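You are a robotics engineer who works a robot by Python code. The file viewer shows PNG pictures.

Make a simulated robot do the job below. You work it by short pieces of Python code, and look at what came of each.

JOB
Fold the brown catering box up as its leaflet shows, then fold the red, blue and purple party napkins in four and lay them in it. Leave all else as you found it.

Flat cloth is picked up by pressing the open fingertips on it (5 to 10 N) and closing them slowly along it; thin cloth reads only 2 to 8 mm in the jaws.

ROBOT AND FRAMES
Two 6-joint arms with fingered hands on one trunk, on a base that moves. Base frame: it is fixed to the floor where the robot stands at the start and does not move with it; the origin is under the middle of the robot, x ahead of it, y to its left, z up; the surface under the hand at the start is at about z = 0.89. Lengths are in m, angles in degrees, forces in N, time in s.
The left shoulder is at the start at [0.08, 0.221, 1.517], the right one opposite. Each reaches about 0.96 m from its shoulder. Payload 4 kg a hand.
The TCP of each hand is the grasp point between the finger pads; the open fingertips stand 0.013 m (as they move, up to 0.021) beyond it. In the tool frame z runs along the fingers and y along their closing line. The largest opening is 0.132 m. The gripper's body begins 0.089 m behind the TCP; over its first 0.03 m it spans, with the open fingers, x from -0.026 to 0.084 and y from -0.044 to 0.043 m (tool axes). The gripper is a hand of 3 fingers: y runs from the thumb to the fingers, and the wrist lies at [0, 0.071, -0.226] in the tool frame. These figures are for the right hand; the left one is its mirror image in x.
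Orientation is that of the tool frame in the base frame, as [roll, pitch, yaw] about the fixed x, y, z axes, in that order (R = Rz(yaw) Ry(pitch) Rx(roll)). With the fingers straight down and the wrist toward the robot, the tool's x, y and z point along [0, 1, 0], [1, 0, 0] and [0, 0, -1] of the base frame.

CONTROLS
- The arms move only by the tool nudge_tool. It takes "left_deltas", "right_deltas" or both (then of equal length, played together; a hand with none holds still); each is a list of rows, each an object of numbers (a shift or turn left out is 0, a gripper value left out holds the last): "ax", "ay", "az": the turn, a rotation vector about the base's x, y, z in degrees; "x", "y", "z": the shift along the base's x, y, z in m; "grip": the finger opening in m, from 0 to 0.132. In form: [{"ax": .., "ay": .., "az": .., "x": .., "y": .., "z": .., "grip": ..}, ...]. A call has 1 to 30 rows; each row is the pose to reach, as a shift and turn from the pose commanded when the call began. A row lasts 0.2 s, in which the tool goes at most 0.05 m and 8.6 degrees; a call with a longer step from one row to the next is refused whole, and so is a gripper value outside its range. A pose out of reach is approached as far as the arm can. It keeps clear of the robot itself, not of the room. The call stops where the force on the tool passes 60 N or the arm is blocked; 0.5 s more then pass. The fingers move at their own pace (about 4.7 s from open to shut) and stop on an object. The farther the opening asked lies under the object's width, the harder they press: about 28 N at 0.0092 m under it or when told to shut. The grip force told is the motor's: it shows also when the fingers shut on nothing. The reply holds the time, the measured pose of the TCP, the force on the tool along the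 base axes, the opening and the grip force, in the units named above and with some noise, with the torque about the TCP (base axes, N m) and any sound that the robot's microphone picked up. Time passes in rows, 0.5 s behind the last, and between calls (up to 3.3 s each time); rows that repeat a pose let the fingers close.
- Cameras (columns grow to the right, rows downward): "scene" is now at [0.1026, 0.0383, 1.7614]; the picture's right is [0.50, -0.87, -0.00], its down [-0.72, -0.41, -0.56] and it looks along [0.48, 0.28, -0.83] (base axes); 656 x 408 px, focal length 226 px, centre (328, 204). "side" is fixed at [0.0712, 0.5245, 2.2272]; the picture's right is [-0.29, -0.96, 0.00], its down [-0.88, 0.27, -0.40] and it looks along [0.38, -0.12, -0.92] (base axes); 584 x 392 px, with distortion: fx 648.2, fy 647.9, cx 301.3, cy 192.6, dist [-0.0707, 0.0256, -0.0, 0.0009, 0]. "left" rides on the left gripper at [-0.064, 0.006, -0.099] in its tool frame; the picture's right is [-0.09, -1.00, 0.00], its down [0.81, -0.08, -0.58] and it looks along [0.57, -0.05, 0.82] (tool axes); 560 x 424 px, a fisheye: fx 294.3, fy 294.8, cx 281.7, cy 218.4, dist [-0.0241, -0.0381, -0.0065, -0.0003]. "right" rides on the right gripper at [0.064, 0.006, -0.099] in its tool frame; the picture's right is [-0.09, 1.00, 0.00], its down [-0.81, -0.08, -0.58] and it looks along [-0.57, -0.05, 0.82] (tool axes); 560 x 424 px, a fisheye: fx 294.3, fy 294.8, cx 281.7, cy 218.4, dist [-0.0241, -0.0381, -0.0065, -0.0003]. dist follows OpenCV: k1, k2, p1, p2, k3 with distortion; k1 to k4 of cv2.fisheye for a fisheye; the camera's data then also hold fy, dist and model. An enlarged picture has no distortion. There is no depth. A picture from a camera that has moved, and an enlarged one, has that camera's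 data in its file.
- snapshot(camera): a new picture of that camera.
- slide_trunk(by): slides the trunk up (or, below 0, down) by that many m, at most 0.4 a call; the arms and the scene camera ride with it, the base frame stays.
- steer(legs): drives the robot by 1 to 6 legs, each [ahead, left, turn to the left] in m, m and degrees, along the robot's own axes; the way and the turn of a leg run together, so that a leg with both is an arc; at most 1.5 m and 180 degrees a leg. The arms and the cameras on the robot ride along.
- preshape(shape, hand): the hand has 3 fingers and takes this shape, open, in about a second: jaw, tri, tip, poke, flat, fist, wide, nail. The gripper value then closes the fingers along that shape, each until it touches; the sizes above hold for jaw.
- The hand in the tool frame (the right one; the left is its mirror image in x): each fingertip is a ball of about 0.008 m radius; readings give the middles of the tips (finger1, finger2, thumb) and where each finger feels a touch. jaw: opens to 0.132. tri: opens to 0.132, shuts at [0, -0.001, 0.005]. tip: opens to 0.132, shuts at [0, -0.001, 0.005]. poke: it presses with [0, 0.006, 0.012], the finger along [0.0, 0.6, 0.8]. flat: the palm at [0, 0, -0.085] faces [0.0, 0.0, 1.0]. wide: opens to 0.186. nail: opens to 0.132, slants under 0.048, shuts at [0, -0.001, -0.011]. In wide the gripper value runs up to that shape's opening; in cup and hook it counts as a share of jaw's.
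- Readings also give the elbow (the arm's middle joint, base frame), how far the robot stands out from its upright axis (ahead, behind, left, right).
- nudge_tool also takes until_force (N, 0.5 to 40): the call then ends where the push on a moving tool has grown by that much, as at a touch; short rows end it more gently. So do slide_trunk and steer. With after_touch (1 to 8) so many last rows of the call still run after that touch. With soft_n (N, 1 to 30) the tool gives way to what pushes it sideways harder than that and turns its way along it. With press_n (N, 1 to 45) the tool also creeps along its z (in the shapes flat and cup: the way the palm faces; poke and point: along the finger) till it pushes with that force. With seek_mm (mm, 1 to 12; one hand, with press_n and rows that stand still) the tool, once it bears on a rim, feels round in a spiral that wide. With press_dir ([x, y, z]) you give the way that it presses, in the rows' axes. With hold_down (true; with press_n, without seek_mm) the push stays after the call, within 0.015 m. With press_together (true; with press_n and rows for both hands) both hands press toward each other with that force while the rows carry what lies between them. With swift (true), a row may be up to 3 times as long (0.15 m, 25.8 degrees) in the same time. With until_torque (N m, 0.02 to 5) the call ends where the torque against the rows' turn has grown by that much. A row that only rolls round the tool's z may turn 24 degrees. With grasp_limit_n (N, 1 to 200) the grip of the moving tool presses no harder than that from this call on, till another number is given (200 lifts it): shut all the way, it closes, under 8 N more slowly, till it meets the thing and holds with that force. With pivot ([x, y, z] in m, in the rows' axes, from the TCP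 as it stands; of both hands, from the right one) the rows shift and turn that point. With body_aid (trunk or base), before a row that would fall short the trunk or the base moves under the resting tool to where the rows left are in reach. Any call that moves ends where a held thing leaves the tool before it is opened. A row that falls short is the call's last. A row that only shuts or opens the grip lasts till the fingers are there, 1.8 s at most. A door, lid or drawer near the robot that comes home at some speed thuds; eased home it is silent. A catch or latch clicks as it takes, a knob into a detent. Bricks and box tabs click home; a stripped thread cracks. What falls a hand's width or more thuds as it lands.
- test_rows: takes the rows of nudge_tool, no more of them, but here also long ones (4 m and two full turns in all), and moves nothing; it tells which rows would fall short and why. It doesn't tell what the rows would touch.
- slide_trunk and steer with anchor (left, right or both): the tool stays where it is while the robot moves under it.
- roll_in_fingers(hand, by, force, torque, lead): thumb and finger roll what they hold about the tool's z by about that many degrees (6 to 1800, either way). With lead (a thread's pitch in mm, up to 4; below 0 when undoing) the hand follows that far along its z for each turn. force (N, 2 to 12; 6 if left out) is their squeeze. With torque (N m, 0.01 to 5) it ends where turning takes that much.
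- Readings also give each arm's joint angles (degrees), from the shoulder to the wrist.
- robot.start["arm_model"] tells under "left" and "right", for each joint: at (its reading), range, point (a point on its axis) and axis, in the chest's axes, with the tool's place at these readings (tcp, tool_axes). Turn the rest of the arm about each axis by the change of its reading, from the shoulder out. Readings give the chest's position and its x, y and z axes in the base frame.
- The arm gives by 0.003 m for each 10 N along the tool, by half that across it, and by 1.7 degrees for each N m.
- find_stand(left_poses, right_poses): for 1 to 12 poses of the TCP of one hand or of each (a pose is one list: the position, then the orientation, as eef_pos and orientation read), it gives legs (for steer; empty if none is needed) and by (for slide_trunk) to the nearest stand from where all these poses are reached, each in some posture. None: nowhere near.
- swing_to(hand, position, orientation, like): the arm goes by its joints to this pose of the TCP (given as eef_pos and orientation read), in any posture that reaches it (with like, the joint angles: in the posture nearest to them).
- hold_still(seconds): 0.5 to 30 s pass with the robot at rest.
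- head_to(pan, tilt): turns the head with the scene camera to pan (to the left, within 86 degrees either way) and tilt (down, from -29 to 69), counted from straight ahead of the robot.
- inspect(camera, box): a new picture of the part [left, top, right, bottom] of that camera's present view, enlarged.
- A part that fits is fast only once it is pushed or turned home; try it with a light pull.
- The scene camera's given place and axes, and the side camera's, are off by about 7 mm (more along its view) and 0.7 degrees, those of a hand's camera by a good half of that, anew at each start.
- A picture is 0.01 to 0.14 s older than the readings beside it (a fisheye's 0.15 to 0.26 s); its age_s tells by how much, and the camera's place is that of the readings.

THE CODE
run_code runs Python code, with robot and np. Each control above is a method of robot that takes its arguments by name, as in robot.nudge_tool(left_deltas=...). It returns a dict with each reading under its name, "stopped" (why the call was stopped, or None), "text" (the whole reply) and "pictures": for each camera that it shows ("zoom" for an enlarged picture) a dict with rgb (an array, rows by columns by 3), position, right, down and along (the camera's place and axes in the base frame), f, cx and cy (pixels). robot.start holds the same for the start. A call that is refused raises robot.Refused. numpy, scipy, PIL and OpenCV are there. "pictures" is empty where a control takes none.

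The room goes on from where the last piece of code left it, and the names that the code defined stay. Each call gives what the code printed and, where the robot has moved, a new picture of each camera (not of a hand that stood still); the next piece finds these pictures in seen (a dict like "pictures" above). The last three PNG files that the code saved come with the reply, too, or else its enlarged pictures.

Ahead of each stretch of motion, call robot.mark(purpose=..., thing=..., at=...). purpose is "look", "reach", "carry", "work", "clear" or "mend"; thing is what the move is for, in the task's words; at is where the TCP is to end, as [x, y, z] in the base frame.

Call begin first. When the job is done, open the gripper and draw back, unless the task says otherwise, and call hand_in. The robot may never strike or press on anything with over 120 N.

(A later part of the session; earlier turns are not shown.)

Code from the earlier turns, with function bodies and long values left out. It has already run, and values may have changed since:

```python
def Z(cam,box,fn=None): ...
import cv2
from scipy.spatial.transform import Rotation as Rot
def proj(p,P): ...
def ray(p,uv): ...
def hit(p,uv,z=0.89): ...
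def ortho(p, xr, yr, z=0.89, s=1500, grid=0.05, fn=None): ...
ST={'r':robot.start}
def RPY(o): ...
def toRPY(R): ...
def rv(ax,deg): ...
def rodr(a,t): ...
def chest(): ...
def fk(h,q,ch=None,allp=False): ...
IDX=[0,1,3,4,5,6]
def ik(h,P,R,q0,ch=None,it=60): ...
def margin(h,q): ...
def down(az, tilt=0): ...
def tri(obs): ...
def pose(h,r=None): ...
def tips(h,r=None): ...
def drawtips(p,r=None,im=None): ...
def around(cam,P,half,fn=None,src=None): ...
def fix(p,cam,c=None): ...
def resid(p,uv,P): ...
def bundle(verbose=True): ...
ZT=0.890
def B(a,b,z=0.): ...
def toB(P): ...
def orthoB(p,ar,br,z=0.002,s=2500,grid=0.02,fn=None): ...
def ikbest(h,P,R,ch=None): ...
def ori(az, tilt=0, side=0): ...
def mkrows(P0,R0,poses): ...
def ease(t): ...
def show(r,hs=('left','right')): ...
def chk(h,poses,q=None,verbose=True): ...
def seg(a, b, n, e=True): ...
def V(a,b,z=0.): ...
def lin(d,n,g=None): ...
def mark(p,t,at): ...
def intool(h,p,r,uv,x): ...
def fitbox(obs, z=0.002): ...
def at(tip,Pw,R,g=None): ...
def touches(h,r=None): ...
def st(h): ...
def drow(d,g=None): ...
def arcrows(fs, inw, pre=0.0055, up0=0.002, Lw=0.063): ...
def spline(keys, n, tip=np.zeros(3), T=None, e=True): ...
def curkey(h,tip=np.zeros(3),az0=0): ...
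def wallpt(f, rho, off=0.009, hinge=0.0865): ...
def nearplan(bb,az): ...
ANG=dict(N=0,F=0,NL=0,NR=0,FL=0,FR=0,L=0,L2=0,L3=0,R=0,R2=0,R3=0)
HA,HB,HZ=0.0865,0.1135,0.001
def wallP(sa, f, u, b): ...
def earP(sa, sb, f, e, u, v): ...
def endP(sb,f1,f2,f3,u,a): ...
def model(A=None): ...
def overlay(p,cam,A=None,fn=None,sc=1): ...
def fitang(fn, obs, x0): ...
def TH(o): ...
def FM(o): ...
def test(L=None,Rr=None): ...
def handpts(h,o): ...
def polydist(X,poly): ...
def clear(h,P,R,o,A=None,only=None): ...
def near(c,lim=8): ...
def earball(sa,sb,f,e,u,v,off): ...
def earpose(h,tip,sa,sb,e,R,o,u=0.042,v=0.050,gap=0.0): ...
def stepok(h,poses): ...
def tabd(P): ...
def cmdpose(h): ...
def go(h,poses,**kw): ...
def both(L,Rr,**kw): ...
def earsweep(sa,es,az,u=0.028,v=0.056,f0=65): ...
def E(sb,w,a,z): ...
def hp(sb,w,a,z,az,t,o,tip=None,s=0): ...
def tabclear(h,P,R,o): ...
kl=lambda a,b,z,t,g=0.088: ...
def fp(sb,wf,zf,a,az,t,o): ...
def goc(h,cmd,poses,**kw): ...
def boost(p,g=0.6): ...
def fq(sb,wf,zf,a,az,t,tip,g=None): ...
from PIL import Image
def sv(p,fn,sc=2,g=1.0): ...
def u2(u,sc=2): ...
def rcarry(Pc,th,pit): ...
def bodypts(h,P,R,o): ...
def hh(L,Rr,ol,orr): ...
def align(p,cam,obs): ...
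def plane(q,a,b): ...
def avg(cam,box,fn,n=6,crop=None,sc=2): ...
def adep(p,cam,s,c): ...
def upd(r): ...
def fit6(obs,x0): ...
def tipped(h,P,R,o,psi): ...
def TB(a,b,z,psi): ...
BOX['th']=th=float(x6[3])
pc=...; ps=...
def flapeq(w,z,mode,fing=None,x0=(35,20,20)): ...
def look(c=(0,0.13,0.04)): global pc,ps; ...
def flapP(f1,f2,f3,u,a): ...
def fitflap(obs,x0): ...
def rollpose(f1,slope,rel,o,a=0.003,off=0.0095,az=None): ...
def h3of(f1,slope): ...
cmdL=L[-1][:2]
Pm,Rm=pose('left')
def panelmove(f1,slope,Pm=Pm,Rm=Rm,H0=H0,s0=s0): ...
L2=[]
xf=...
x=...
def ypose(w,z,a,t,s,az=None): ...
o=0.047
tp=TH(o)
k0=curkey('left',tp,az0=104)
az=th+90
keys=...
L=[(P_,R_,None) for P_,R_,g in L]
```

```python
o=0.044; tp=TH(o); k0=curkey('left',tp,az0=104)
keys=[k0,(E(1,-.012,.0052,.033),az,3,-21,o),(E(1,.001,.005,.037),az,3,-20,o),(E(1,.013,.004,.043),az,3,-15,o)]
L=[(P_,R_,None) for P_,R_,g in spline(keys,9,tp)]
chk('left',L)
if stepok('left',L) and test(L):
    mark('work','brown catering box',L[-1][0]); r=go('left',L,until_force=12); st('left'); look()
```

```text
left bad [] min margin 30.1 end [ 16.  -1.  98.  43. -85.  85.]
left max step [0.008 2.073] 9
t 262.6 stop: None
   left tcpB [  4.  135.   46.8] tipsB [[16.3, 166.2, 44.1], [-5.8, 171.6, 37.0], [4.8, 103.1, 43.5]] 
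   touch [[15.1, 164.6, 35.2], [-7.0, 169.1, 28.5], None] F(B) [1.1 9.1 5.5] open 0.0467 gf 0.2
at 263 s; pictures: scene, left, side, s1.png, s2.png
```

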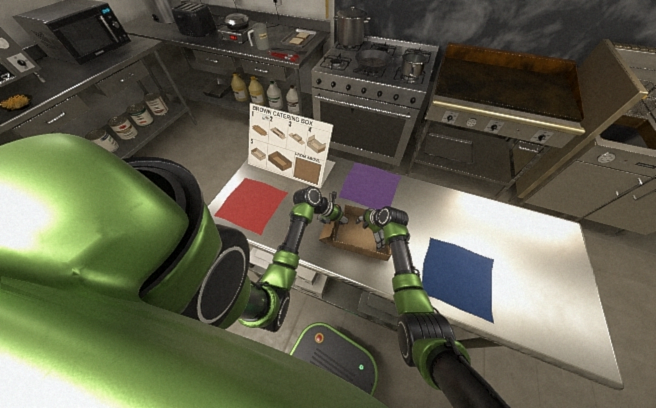

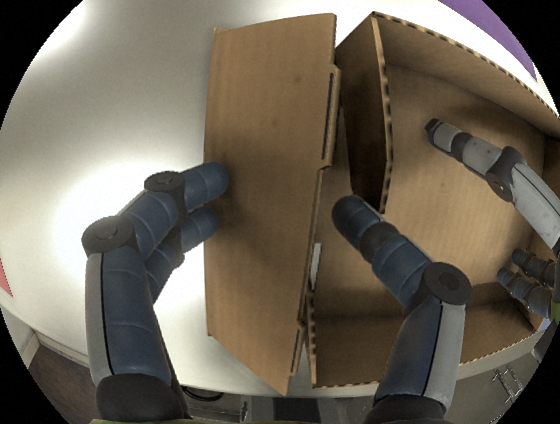

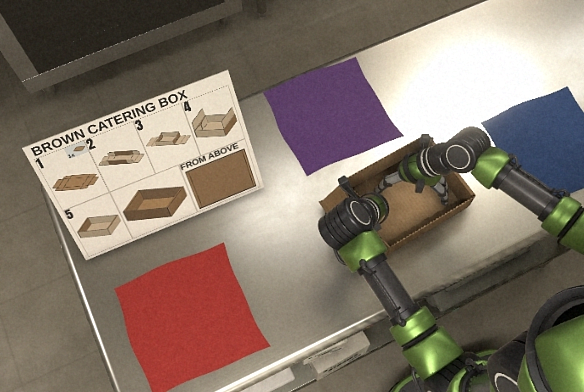

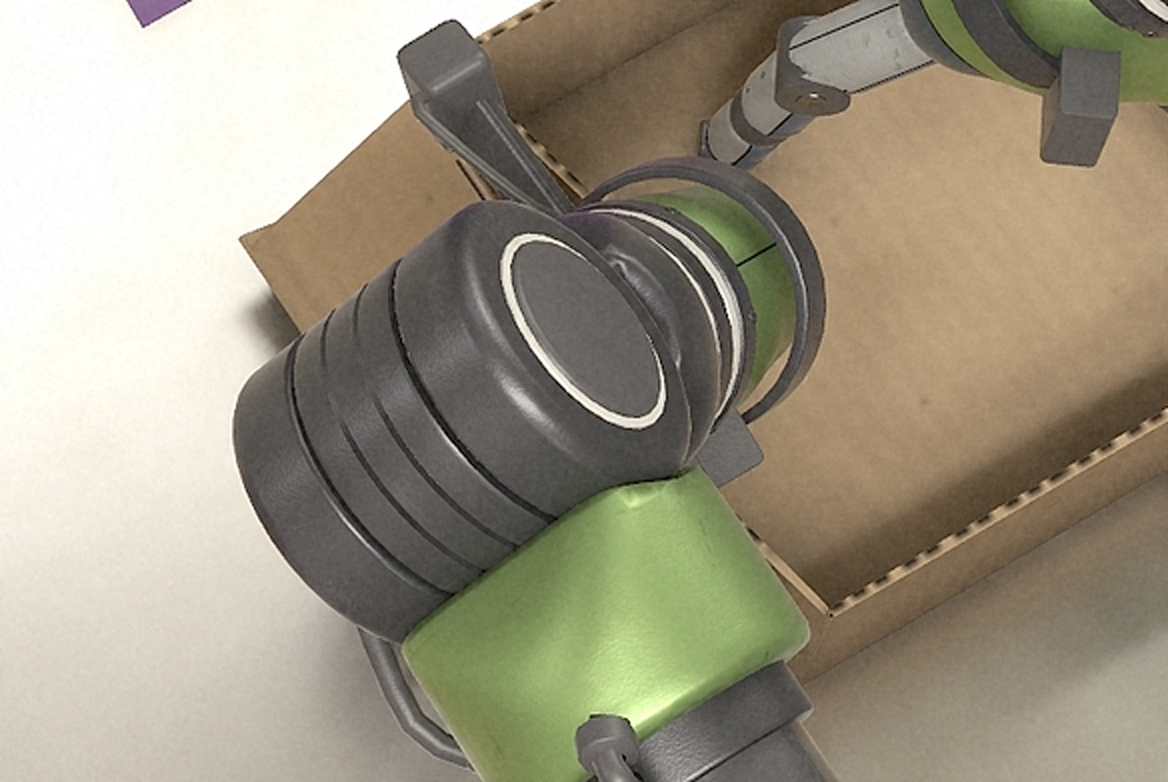

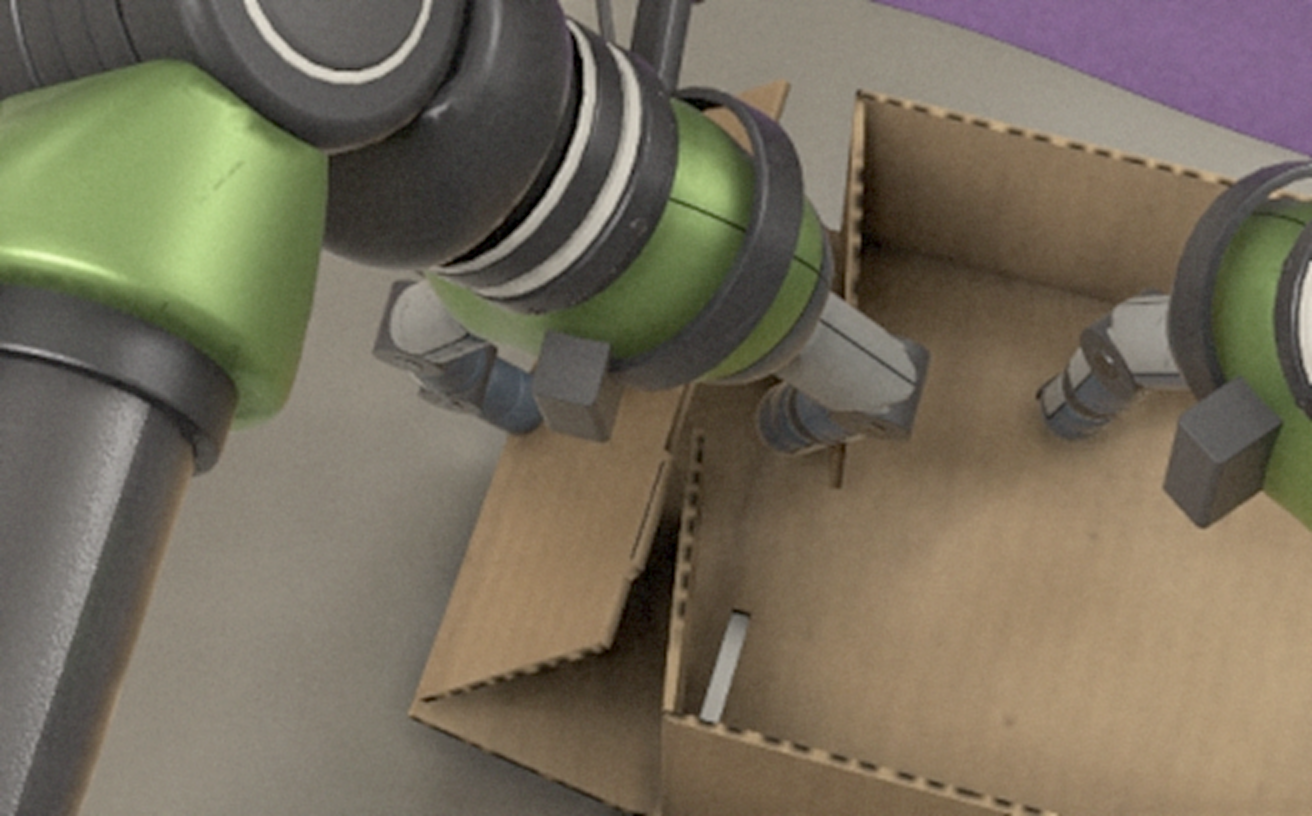

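```python
p1=around('scene',B(-0.085,0.145,0.04),13,None); Image.fromarray(cv2.resize(boost(p1,0.7),None,fx=2,fy=2,interpolation=cv2.INTER_CUBIC)).save('s1.png')
p3=avg('left',[170,130,290,270],'s2.png',3)
p4=avg('left',[180,0,420,110],'s3.png',3)
print(ST['r']['left_fingertips'],ST['r']['left_touch'],curkey('left',az0=104))
```

```text
[[-0.0114, 0.0313, 0.0047], [0.0118, 0.037, 0.0055], [0.0004, -0.0317, 0.0046]] [[-0.0078, 0.0301, 0.013], [0.0152, 0.0348, 0.0134], None] (array([0.5165, 0.2614, 0.9368]), np.float64(104.19278851284656), np.float64(2.218440551449534), np.float64(-15.311756917502215), None)
at 263 s; pictures: s1.png, s2.png, s3.png
```

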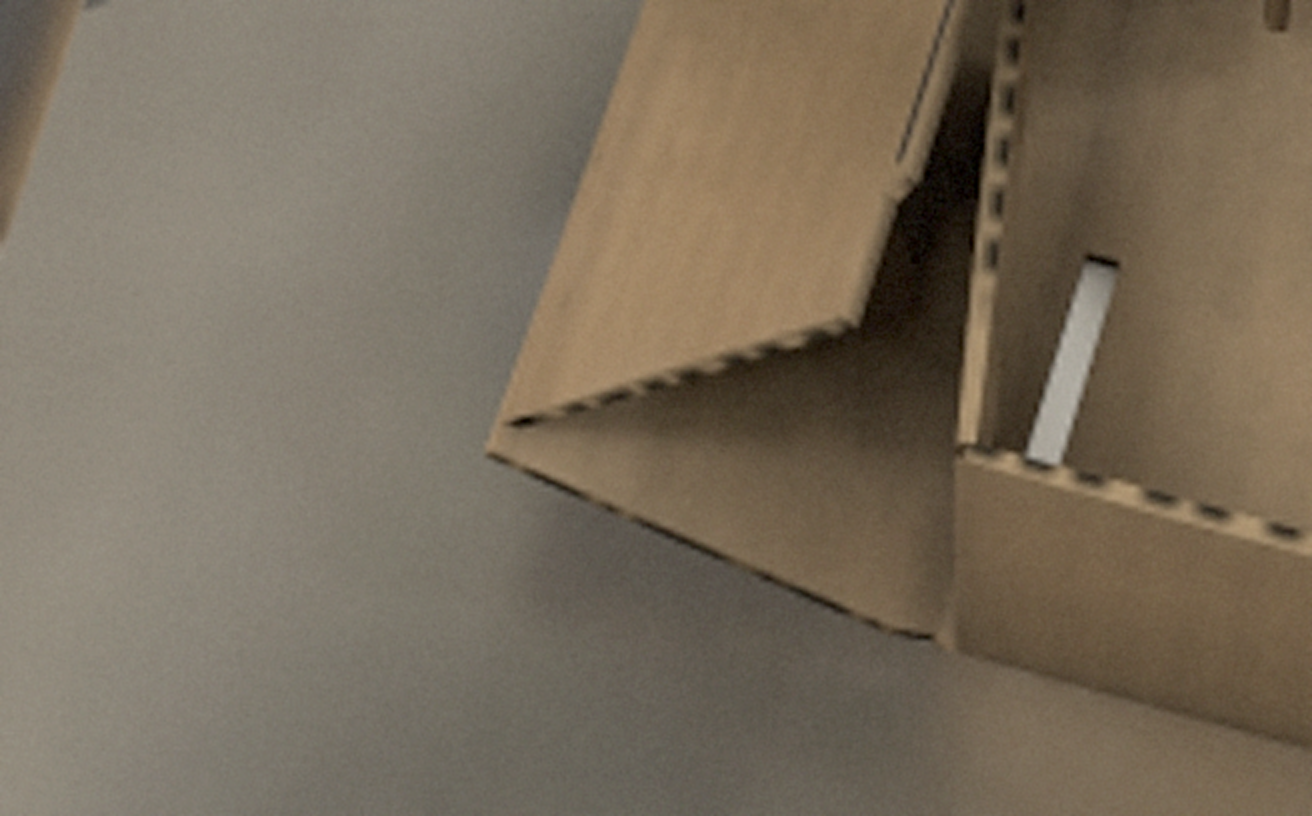

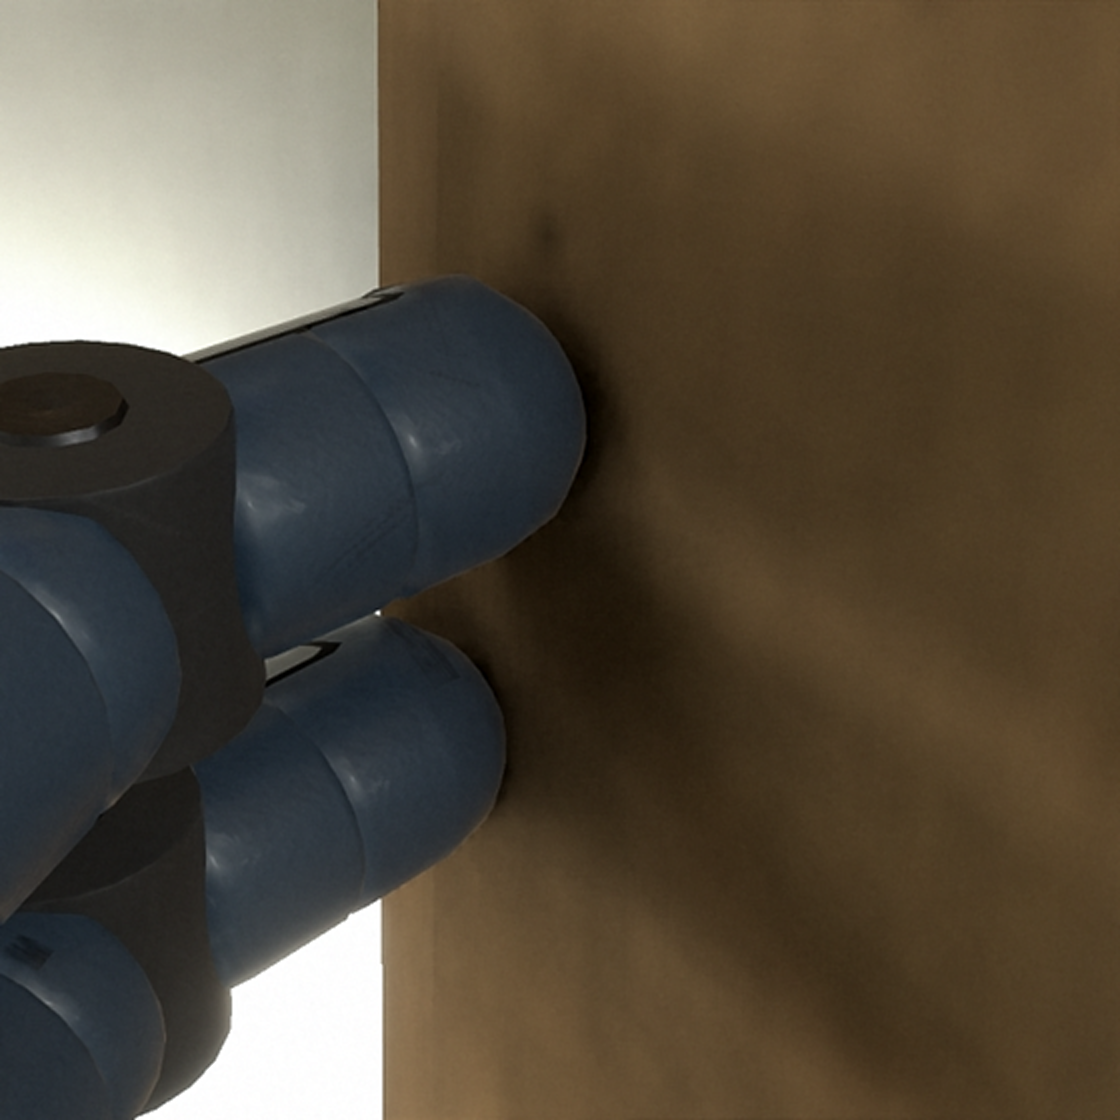

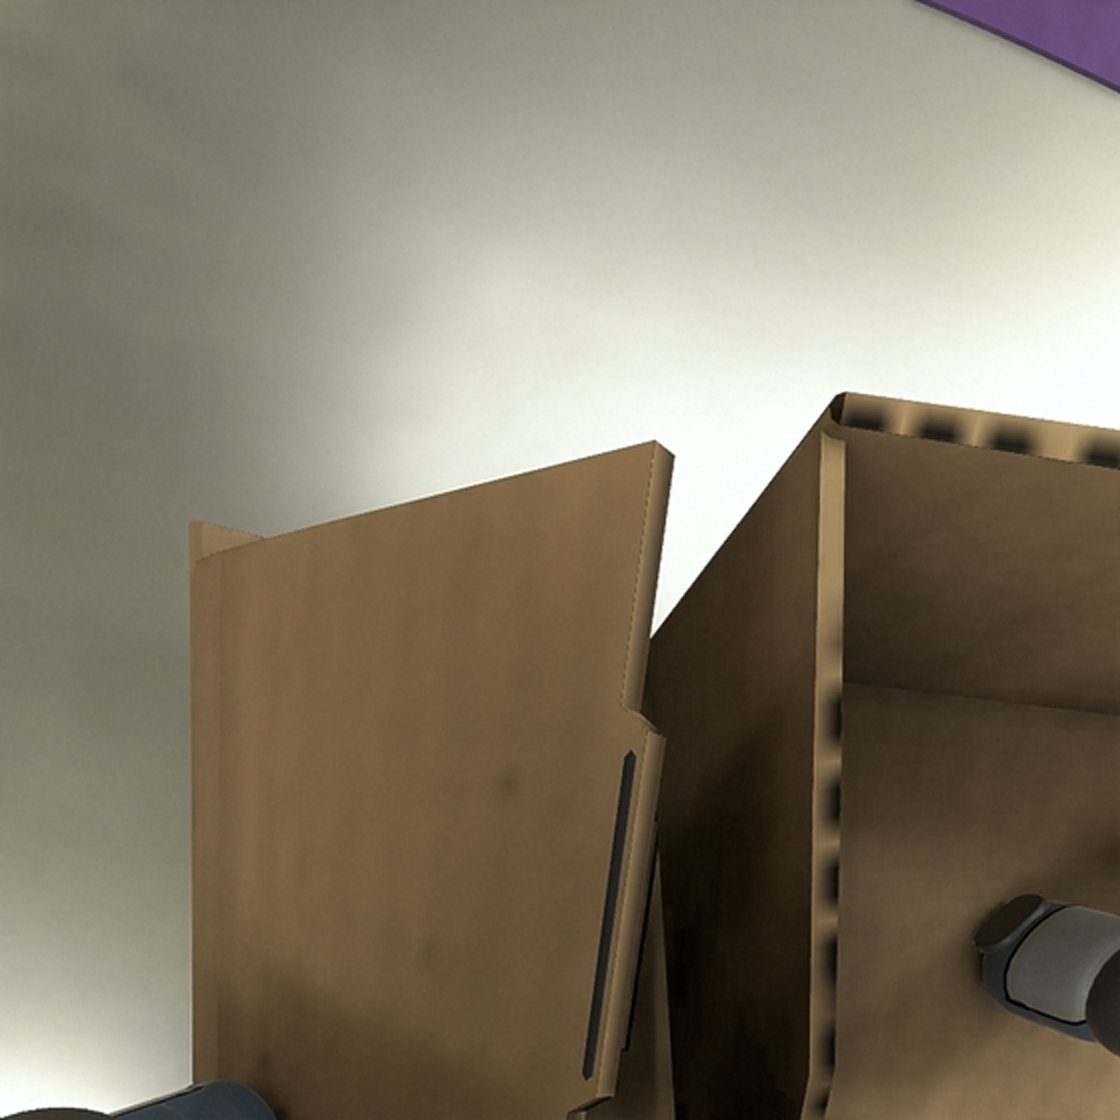

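```python
obs=[(p1,'scene',(489,454),.064,-.0875),(p1,'scene',(852,324),.1322,-.0807),(p4,'left',(197,521),.064,.0875),(p4,'left',(664,448),.1322,.0807),(ps,'side',(240,239),.064,.0875),(pc,'scene',(786,81),.1322,.0807),(p1,'scene',(530,419),.0696,-.0838)]
xf=fitang(lambda x:[flapP(x[0],x[1],x[2],u,a) for _,_,_,u,a in obs],[(p,c,u2(uv)) for p,c,uv,_,_ in obs],[25,90,20])
print([(1000*flapP(*xf,u,0)).round(1) for u in (.064,.0696,.1322)],'slope',180-xf.sum())
x=fitang(lambda x:[wallP(1,x[0],.063,.111),wallP(1,x[0],.063,.111),wallP(-1,x[1],.063,.111),wallP(-1,x[1],.063,.111),earP(-1,1,x[1],x[2],.045,.082)],[(p4,'left',u2((842,410))),(pc,'scene',u2((860,93))),(ps,'side',u2((833,613))),(p1,'scene',u2((965,452))),(pc,'scene',u2((700,430)))],[87,87,80])
print('slot',1000*toB(hit(fix(p1,'scene'),u2((1088,255)),ZT+.0022)),1000*toB(hit(fix(p1,'scene'),u2((1120,261)),ZT+.0022)))
print('near ear corner',1000*earP(-1,1,x[1],x[2],.003,.078))
```

```text
fit [ 21.8 109.    2.1] res [0.6 0.5 2.1 1.9 0.8 0.7 1. ]
[array([  0. , 172.9,  24.7]), array([  0. , 169.3,  29. ]), array([  0. , 126.8,  74.9])] slope 47.21694950319039
fit [88.  88.2 80.6] res [2.  2.4 0.4 0.5 1.3]
slot [-27.208  108.9518   2.2   ] [-26.8873 104.6133   2.2   ]
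near ear corner [ -9.6826 123.7847   6.3517]
at 263 s; pictures: none, as the robot has not moved
```

```python
ANG.update(F=88,N=88.2,FL=73.7,NL=75.9,L=13,L2=58,L3=1)
o=0.056; tp=TH(o); F2=np.array([0.012,o/2+0.008,0.005]); F1=np.array([-0.012,o/2+0.008,0.005])
az=th+110
def show(P_,R_):
    T=toB(P_+R_@tp); j=toB(P_+R_@np.array([0,-.0425,-.014])); j2=toB(P_+R_@np.array([0,-.0525,-.047])); z=0.049
    ax_=T+(j-T)*(z-T[2])/(j[2]-T[2]) if j[2]>z else j+(j2-j)*(z-j[2])/(j2[2]-j[2])
    f=lambda X:np.round(1000*np.array([X[0],HB-X[1],X[2]]),1).tolist()
    return 'T',f(T),'axis@49',f(ax_)[:2],'F2',f(toB(P_+R_@F2)),'F1',f(toB(P_+R_@F1))
for t,s in ((8,-28),(9,-29),(10,-29)):
    P_,R_,_=hp(1,-.007,.006,.026,az,t,o,s=s); print(t,s,show(P_,R_),ikbest('left',P_,R_)[0][IDX].round(0))
cmdL=L[-1][:2]
k0=(cmdL[0]+cmdL[1]@tp,th+90,3,-15,o)
keys=[k0,(E(1,-.006,.007,.048),th+93,4,-15,o),(E(1,-.032,.007,.047),th+101,6,-20,o),(E(1,-.043,.006,.035),th+107,8,-26,o),(E(1,-.039,.006,.026),az,9,-29,o)]
L=spline(keys,11,tp)
for P_,R_,g in L: print(show(P_,R_),near(clear('left',P_,R_,o,None,['NL','Lo','Li']),5))
chk('left',L); print(test(L))
```

```text
8 -28 ('T', [6.0, -7.0, 26.0], 'axis@49', [-3.5, 1.4], 'F2', [-27.9, -70.4, 9.4], 'F1', [-8.5, -79.1, 20.6]) [ 15. -13. 102.  45. -54.  85.]
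9 -29 ('T', [6.0, -7.0, 26.0], 'axis@49', [-4.0, 1.3], 'F2', [-27.6, -70.2, 8.0], 'F1', [-8.5, -79.0, 19.5]) [ 15. -14. 102.  47. -53.  83.]
10 -29 ('T', [6.0, -7.0, 26.0], 'axis@49', [-4.1, 0.9], 'F2', [-27.5, -69.9, 6.8], 'F1', [-8.5, -78.9, 18.2]) [ 16. -14. 102.  48. -53.  82.]
('T', [4.8, 14.4, 44.6], 'axis@49', [3.6, 15.6], 'F2', [-6.9, -58.0, 36.6], 'F1', [16.3, -58.5, 42.8]) {'Li': (-3.4, 'f21.0')}
('T', [5.7, 7.6, 46.3], 'axis@49', [5.0, 8.3], 'F2', [-6.8, -64.6, 38.0], 'F1', [16.4, -65.4, 44.2]) {'Li': (-9.3, 'f21.0')}
('T', [6.6, -0.9, 47.7], 'axis@49', [6.2, -0.5], 'F2', [-7.5, -72.8, 38.9], 'F1', [15.7, -74.0, 45.1]) {'Li': (-7.2, 'f10.0')}
('T', [7.3, -10.7, 48.0], 'axis@49', [7.0, -10.4], 'F2', [-9.0, -82.0, 38.4], 'F1', [14.0, -84.1, 44.7]) {'Li': (1.9, 'f21.6')}
('T', [7.3, -22.0, 47.7], 'axis@49', [7.0, -21.6], 'F2', [-12.8, -92.1, 36.8], 'F1', [9.8, -95.7, 43.8]) {}
('T', [7.0, -31.4, 47.1], 'axis@49', [6.4, -30.9], 'F2', [-17.1, -100.0, 34.6], 'F1', [4.9, -105.0, 42.7]) {}
('T', [6.5, -37.9, 43.9], 'axis@49', [4.8, -36.4], 'F2', [-20.6, -105.1, 29.9], 'F1', [0.8, -111.3, 38.9]) {}
('T', [6.1, -42.3, 38.1], 'axis@49', [2.0, -38.8], 'F2', [-23.5, -108.1, 22.6], 'F1', [-2.8, -115.3, 32.6]) {}
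('T', [6.0, -42.8, 33.1], 'axis@49', [-0.4, -37.4], 'F2', [-25.4, -107.4, 16.5], 'F1', [-5.5, -115.4, 27.2]) {}
('T', [6.0, -41.1, 29.0], 'axis@49', [-2.5, -34.1], 'F2', [-26.8, -104.9, 11.5], 'F1', [-7.4, -113.4, 22.7]) {'table': (3.5, 'f20.0')}
('T', [6.0, -39.0, 26.0], 'axis@49', [-4.0, -30.7], 'F2', [-27.6, -102.2, 8.0], 'F1', [-8.5, -111.0, 19.5]) {'NL': (2.3, 'th1.4'), 'Li': (2.7, 'f22.8'), 'table': (0.0, 'f20.0')}
left bad [] min margin 29.3 end [ 22. -14. 102.  49. -58.  78.]
True
at 263 s; pictures: scene, side
```

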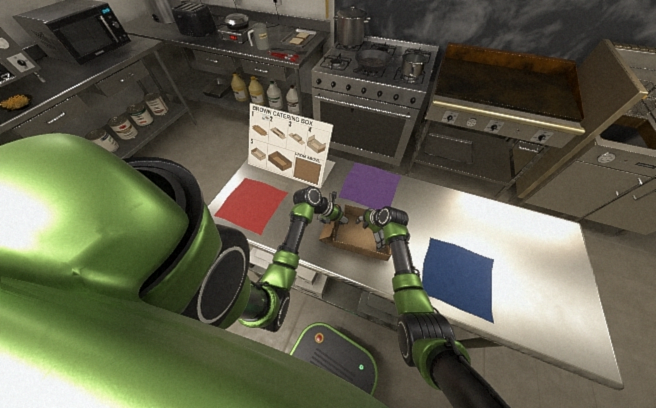

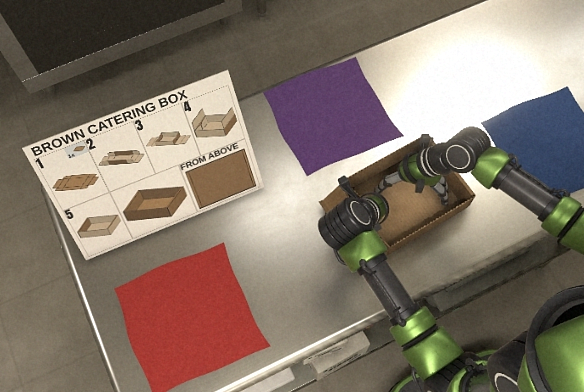

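```python
import inspect as _i
import linecache
ks=sorted([k for k in linecache.cache if k.startswith('code') or k.startswith('<code')], key=lambda s:int(''.join(c for c in s if c.isdigit()) or 0))
look()
p3=robot.snapshot(camera='left')['pictures']['left']; sv(p3,'s3.png')
st('left'); st('right')
for t,s in ((5,-28),(6,-28),(7,-28),(6,-30),(4,-30)):
    P_,R_,_=hp(1,-.039,.006,.026,az,t,o,s=s); print(t,s,show(P_,R_))
```

```text
t 262.6 stop: None
   left tcpB [  4.  135.   46.8] tipsB [[16.3, 166.2, 44.1], [-5.8, 171.6, 37.0], [4.8, 103.1, 43.5]] 
   touch [[15.1, 164.6, 35.2], [-7.0, 169.1, 28.5], None] F(B) [1.1 9.1 5.5] open 0.0467 gf 0.2
t 262.6 stop: None
   right tcpB [  2.6 -19.4  13.6] tipsB [[-33.5, -84.9, 8.8], [-52.7, -69.8, 8.3], [47.3, 38.5, 9.0]] 
   touch [[-35.7, -85.2, 3.0], [-53.0, -72.0, 2.9], [48.2, 38.6, 2.1]] F(B) [-1.1 -2.8 24. ] open 0.1319 gf 0.1
5 -28 ('T', [6.0, -39.0, 26.0], 'axis@49', [-3.2, -29.3], 'F2', [-28.1, -103.2, 13.2], 'F1', [-8.5, -111.3, 24.4])
6 -28 ('T', [6.0, -39.0, 26.0], 'axis@49', [-3.3, -29.8], 'F2', [-28.0, -102.9, 11.9], 'F1', [-8.5, -111.3, 23.1])
7 -28 ('T', [6.0, -39.0, 26.0], 'axis@49', [-3.4, -30.2], 'F2', [-28.0, -102.7, 10.7], 'F1', [-8.5, -111.2, 21.8])
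6 -30 ('T', [6.0, -39.0, 26.0], 'axis@49', [-4.1, -29.3], 'F2', [-27.8, -103.0, 11.6], 'F1', [-8.7, -111.3, 23.5])
4 -30 ('T', [6.0, -39.0, 26.0], 'axis@49', [-4.0, -28.4], 'F2', [-28.0, -103.4, 14.1], 'F1', [-8.7, -111.3, 26.0])
at 263 s; pictures: s1.png, s2.png, s3.png
```

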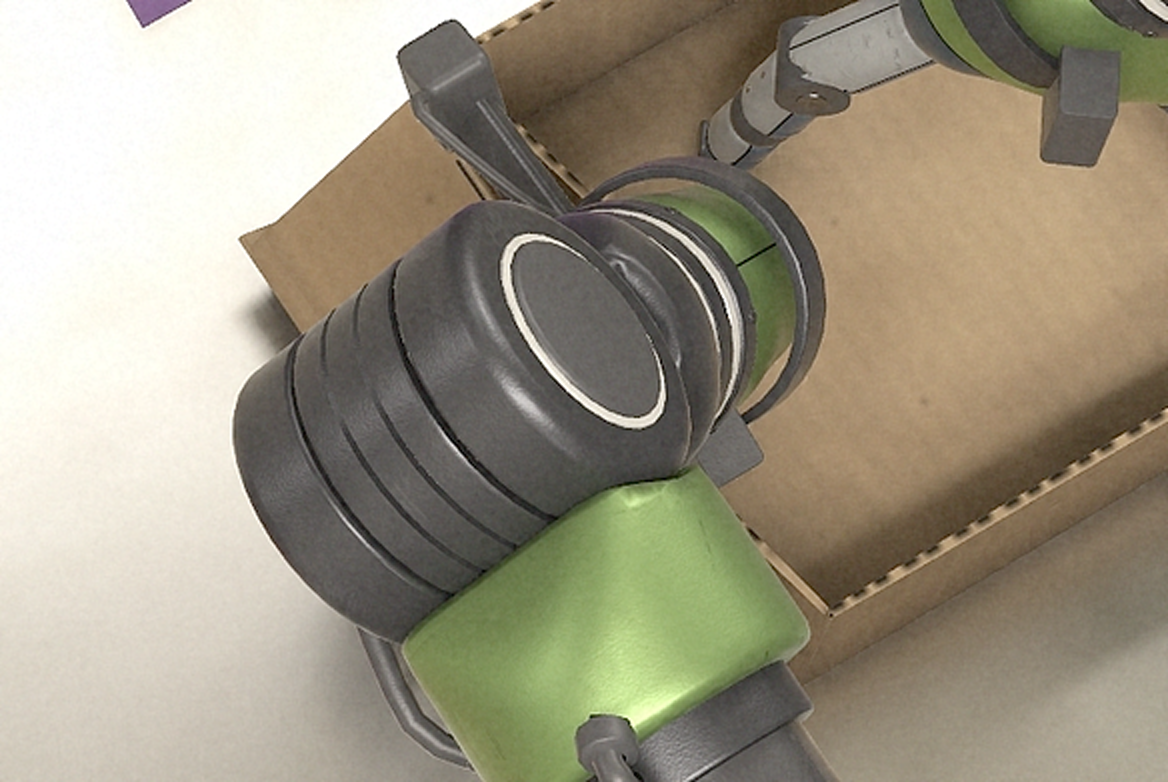

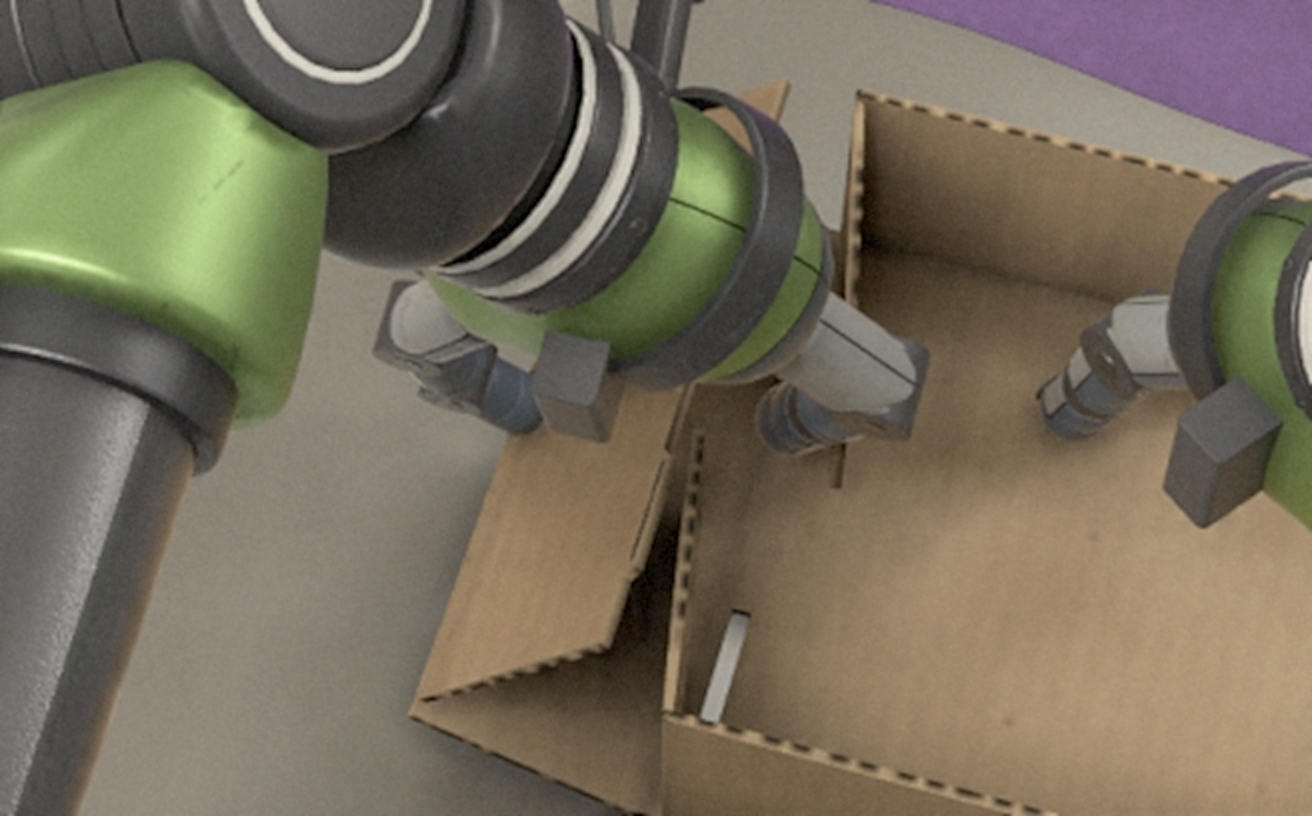

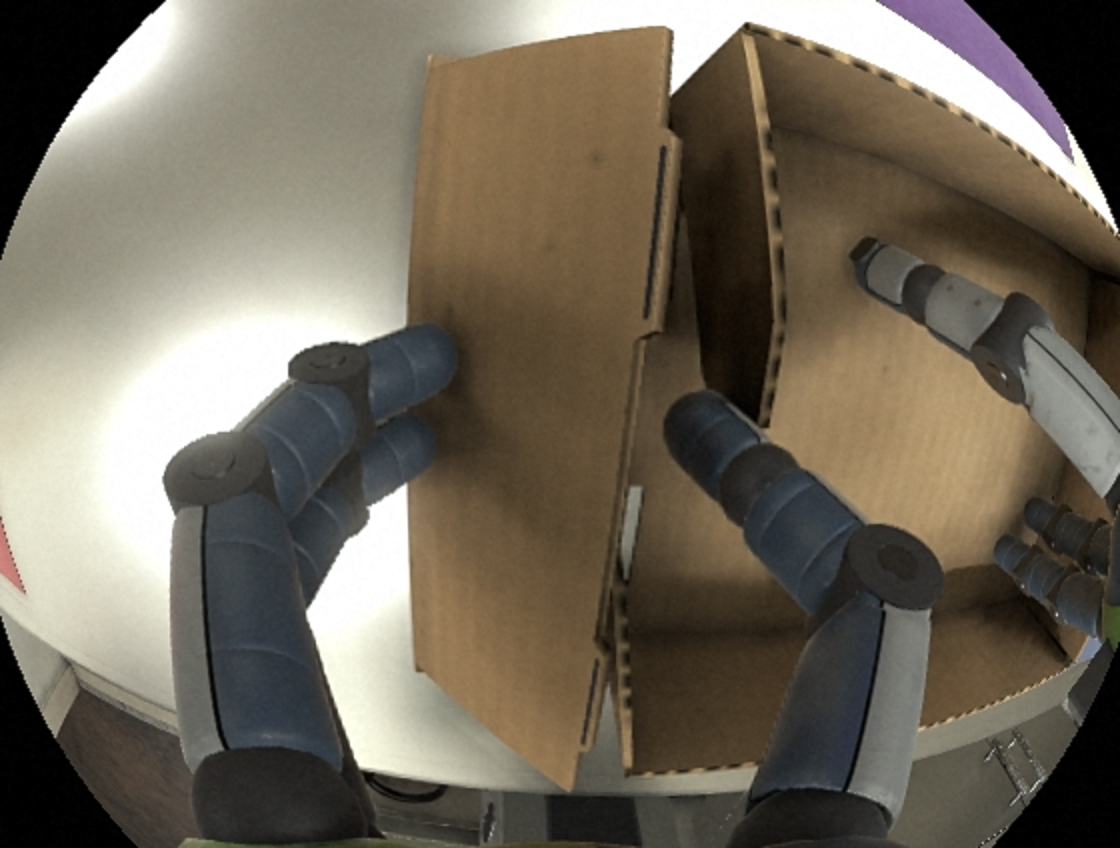

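```python
o=0.056; tp=TH(o); az=th+110
k0=(cmdL[0]+cmdL[1]@tp,th+90,3,-15,o)
keys=[k0,(E(1,-.006,.007,.048),th+93,4,-15,o),(E(1,-.032,.007,.047),th+101,5,-20,o),(E(1,-.043,.006,.035),th+107,6,-26,o),(E(1,-.039,.006,.026),az,6.3,-28,o)]
L=spline(keys,11,tp)
for P_,R_,g in L: print(show(P_,R_),near(clear('left',P_,R_,o,None,['NL','Lo','Li']),5))
chk('left',L)
if stepok('left',L) and test(L):
    mark('mend','brown catering box',L[-1][0]); r=goc('left',cmdL,L); cmdL=L[-1][:2]; st('left'); st('right'); look()
    p3=robot.snapshot(camera='left')['pictures']['left']; sv(p3,'s3.png')
```

```text
('T', [4.7, 14.5, 44.6], 'axis@49', [3.6, 15.7], 'F2', [-6.9, -57.9, 36.5], 'F1', [16.3, -58.3, 42.7]) {'Li': (-3.3, 'f21.0')}
('T', [5.6, 7.9, 46.3], 'axis@49', [4.9, 8.7], 'F2', [-6.8, -64.3, 37.8], 'F1', [16.4, -65.0, 44.0]) {'Li': (-9.0, 'f21.0')}
('T', [6.5, -0.3, 47.7], 'axis@49', [6.2, 0.0], 'F2', [-7.4, -72.2, 38.8], 'F1', [15.8, -73.5, 45.0]) {'Li': (-7.7, 'f10.0')}
('T', [7.2, -9.9, 48.0], 'axis@49', [7.0, -9.6], 'F2', [-8.8, -81.3, 38.6], 'F1', [14.2, -83.3, 44.9]) {'Li': (1.1, 'f21.6')}
('T', [7.4, -21.1, 47.7], 'axis@49', [7.0, -20.7], 'F2', [-12.5, -91.4, 37.5], 'F1', [10.2, -94.7, 44.5]) {}
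('T', [7.1, -30.7, 47.1], 'axis@49', [6.5, -30.2], 'F2', [-16.8, -99.6, 35.9], 'F1', [5.3, -104.4, 43.9]) {}
('T', [6.6, -37.2, 44.6], 'axis@49', [5.1, -35.8], 'F2', [-20.3, -104.8, 32.4], 'F1', [1.2, -110.7, 41.3]) {}
('T', [6.1, -41.9, 39.0], 'axis@49', [2.5, -38.4], 'F2', [-23.2, -108.3, 25.8], 'F1', [-2.4, -115.1, 35.7]) {}
('T', [6.0, -42.9, 33.8], 'axis@49', [0.1, -37.3], 'F2', [-25.4, -108.2, 20.0], 'F1', [-5.2, -115.8, 30.6]) {}
('T', [6.0, -41.2, 29.3], 'axis@49', [-1.9, -33.6], 'F2', [-27.0, -105.7, 15.1], 'F1', [-7.2, -113.7, 26.1]) {}
('T', [6.0, -39.0, 26.0], 'axis@49', [-3.3, -29.9], 'F2', [-28.0, -102.9, 11.5], 'F1', [-8.5, -111.3, 22.7]) {'NL': (1.5, 'th1.4'), 'Li': (2.5, 'f22.8'), 'table': (3.5, 'f20.0')}
left bad [] min margin 29.2 end [ 20. -13. 103.  45. -59.  82.]
left max step [0.011 4.552] 11
t 265.8 stop: None
   left tcpB [ -8.1 186.6  25.7] tipsB [[-8.0, 224.8, 23.3], [-27.7, 216.0, 11.3], [6.7, 152.5, 25.8]] 
   touch [] F(B) [ 0.4 -1.2  4.3] open 0.0563 gf 0.1
t 265.8 stop: None
   right tcpB [  2.3 -19.9  13.5] tipsB [[-33.9, -85.5, 8.9], [-53.1, -70.4, 8.5], [48.2, 38.4, 10.1]] 
   touch [[-34.8, -85.3, 2.3], [-54.9, -73.1, 2.9], [49.0, 39.0, 2.6]] F(B) [-1.6 -1.4 23.7] open 0.1319 gf 0.0
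at 266 s; pictures: scene, left, side, s1.png, s2.png, s3.png
```

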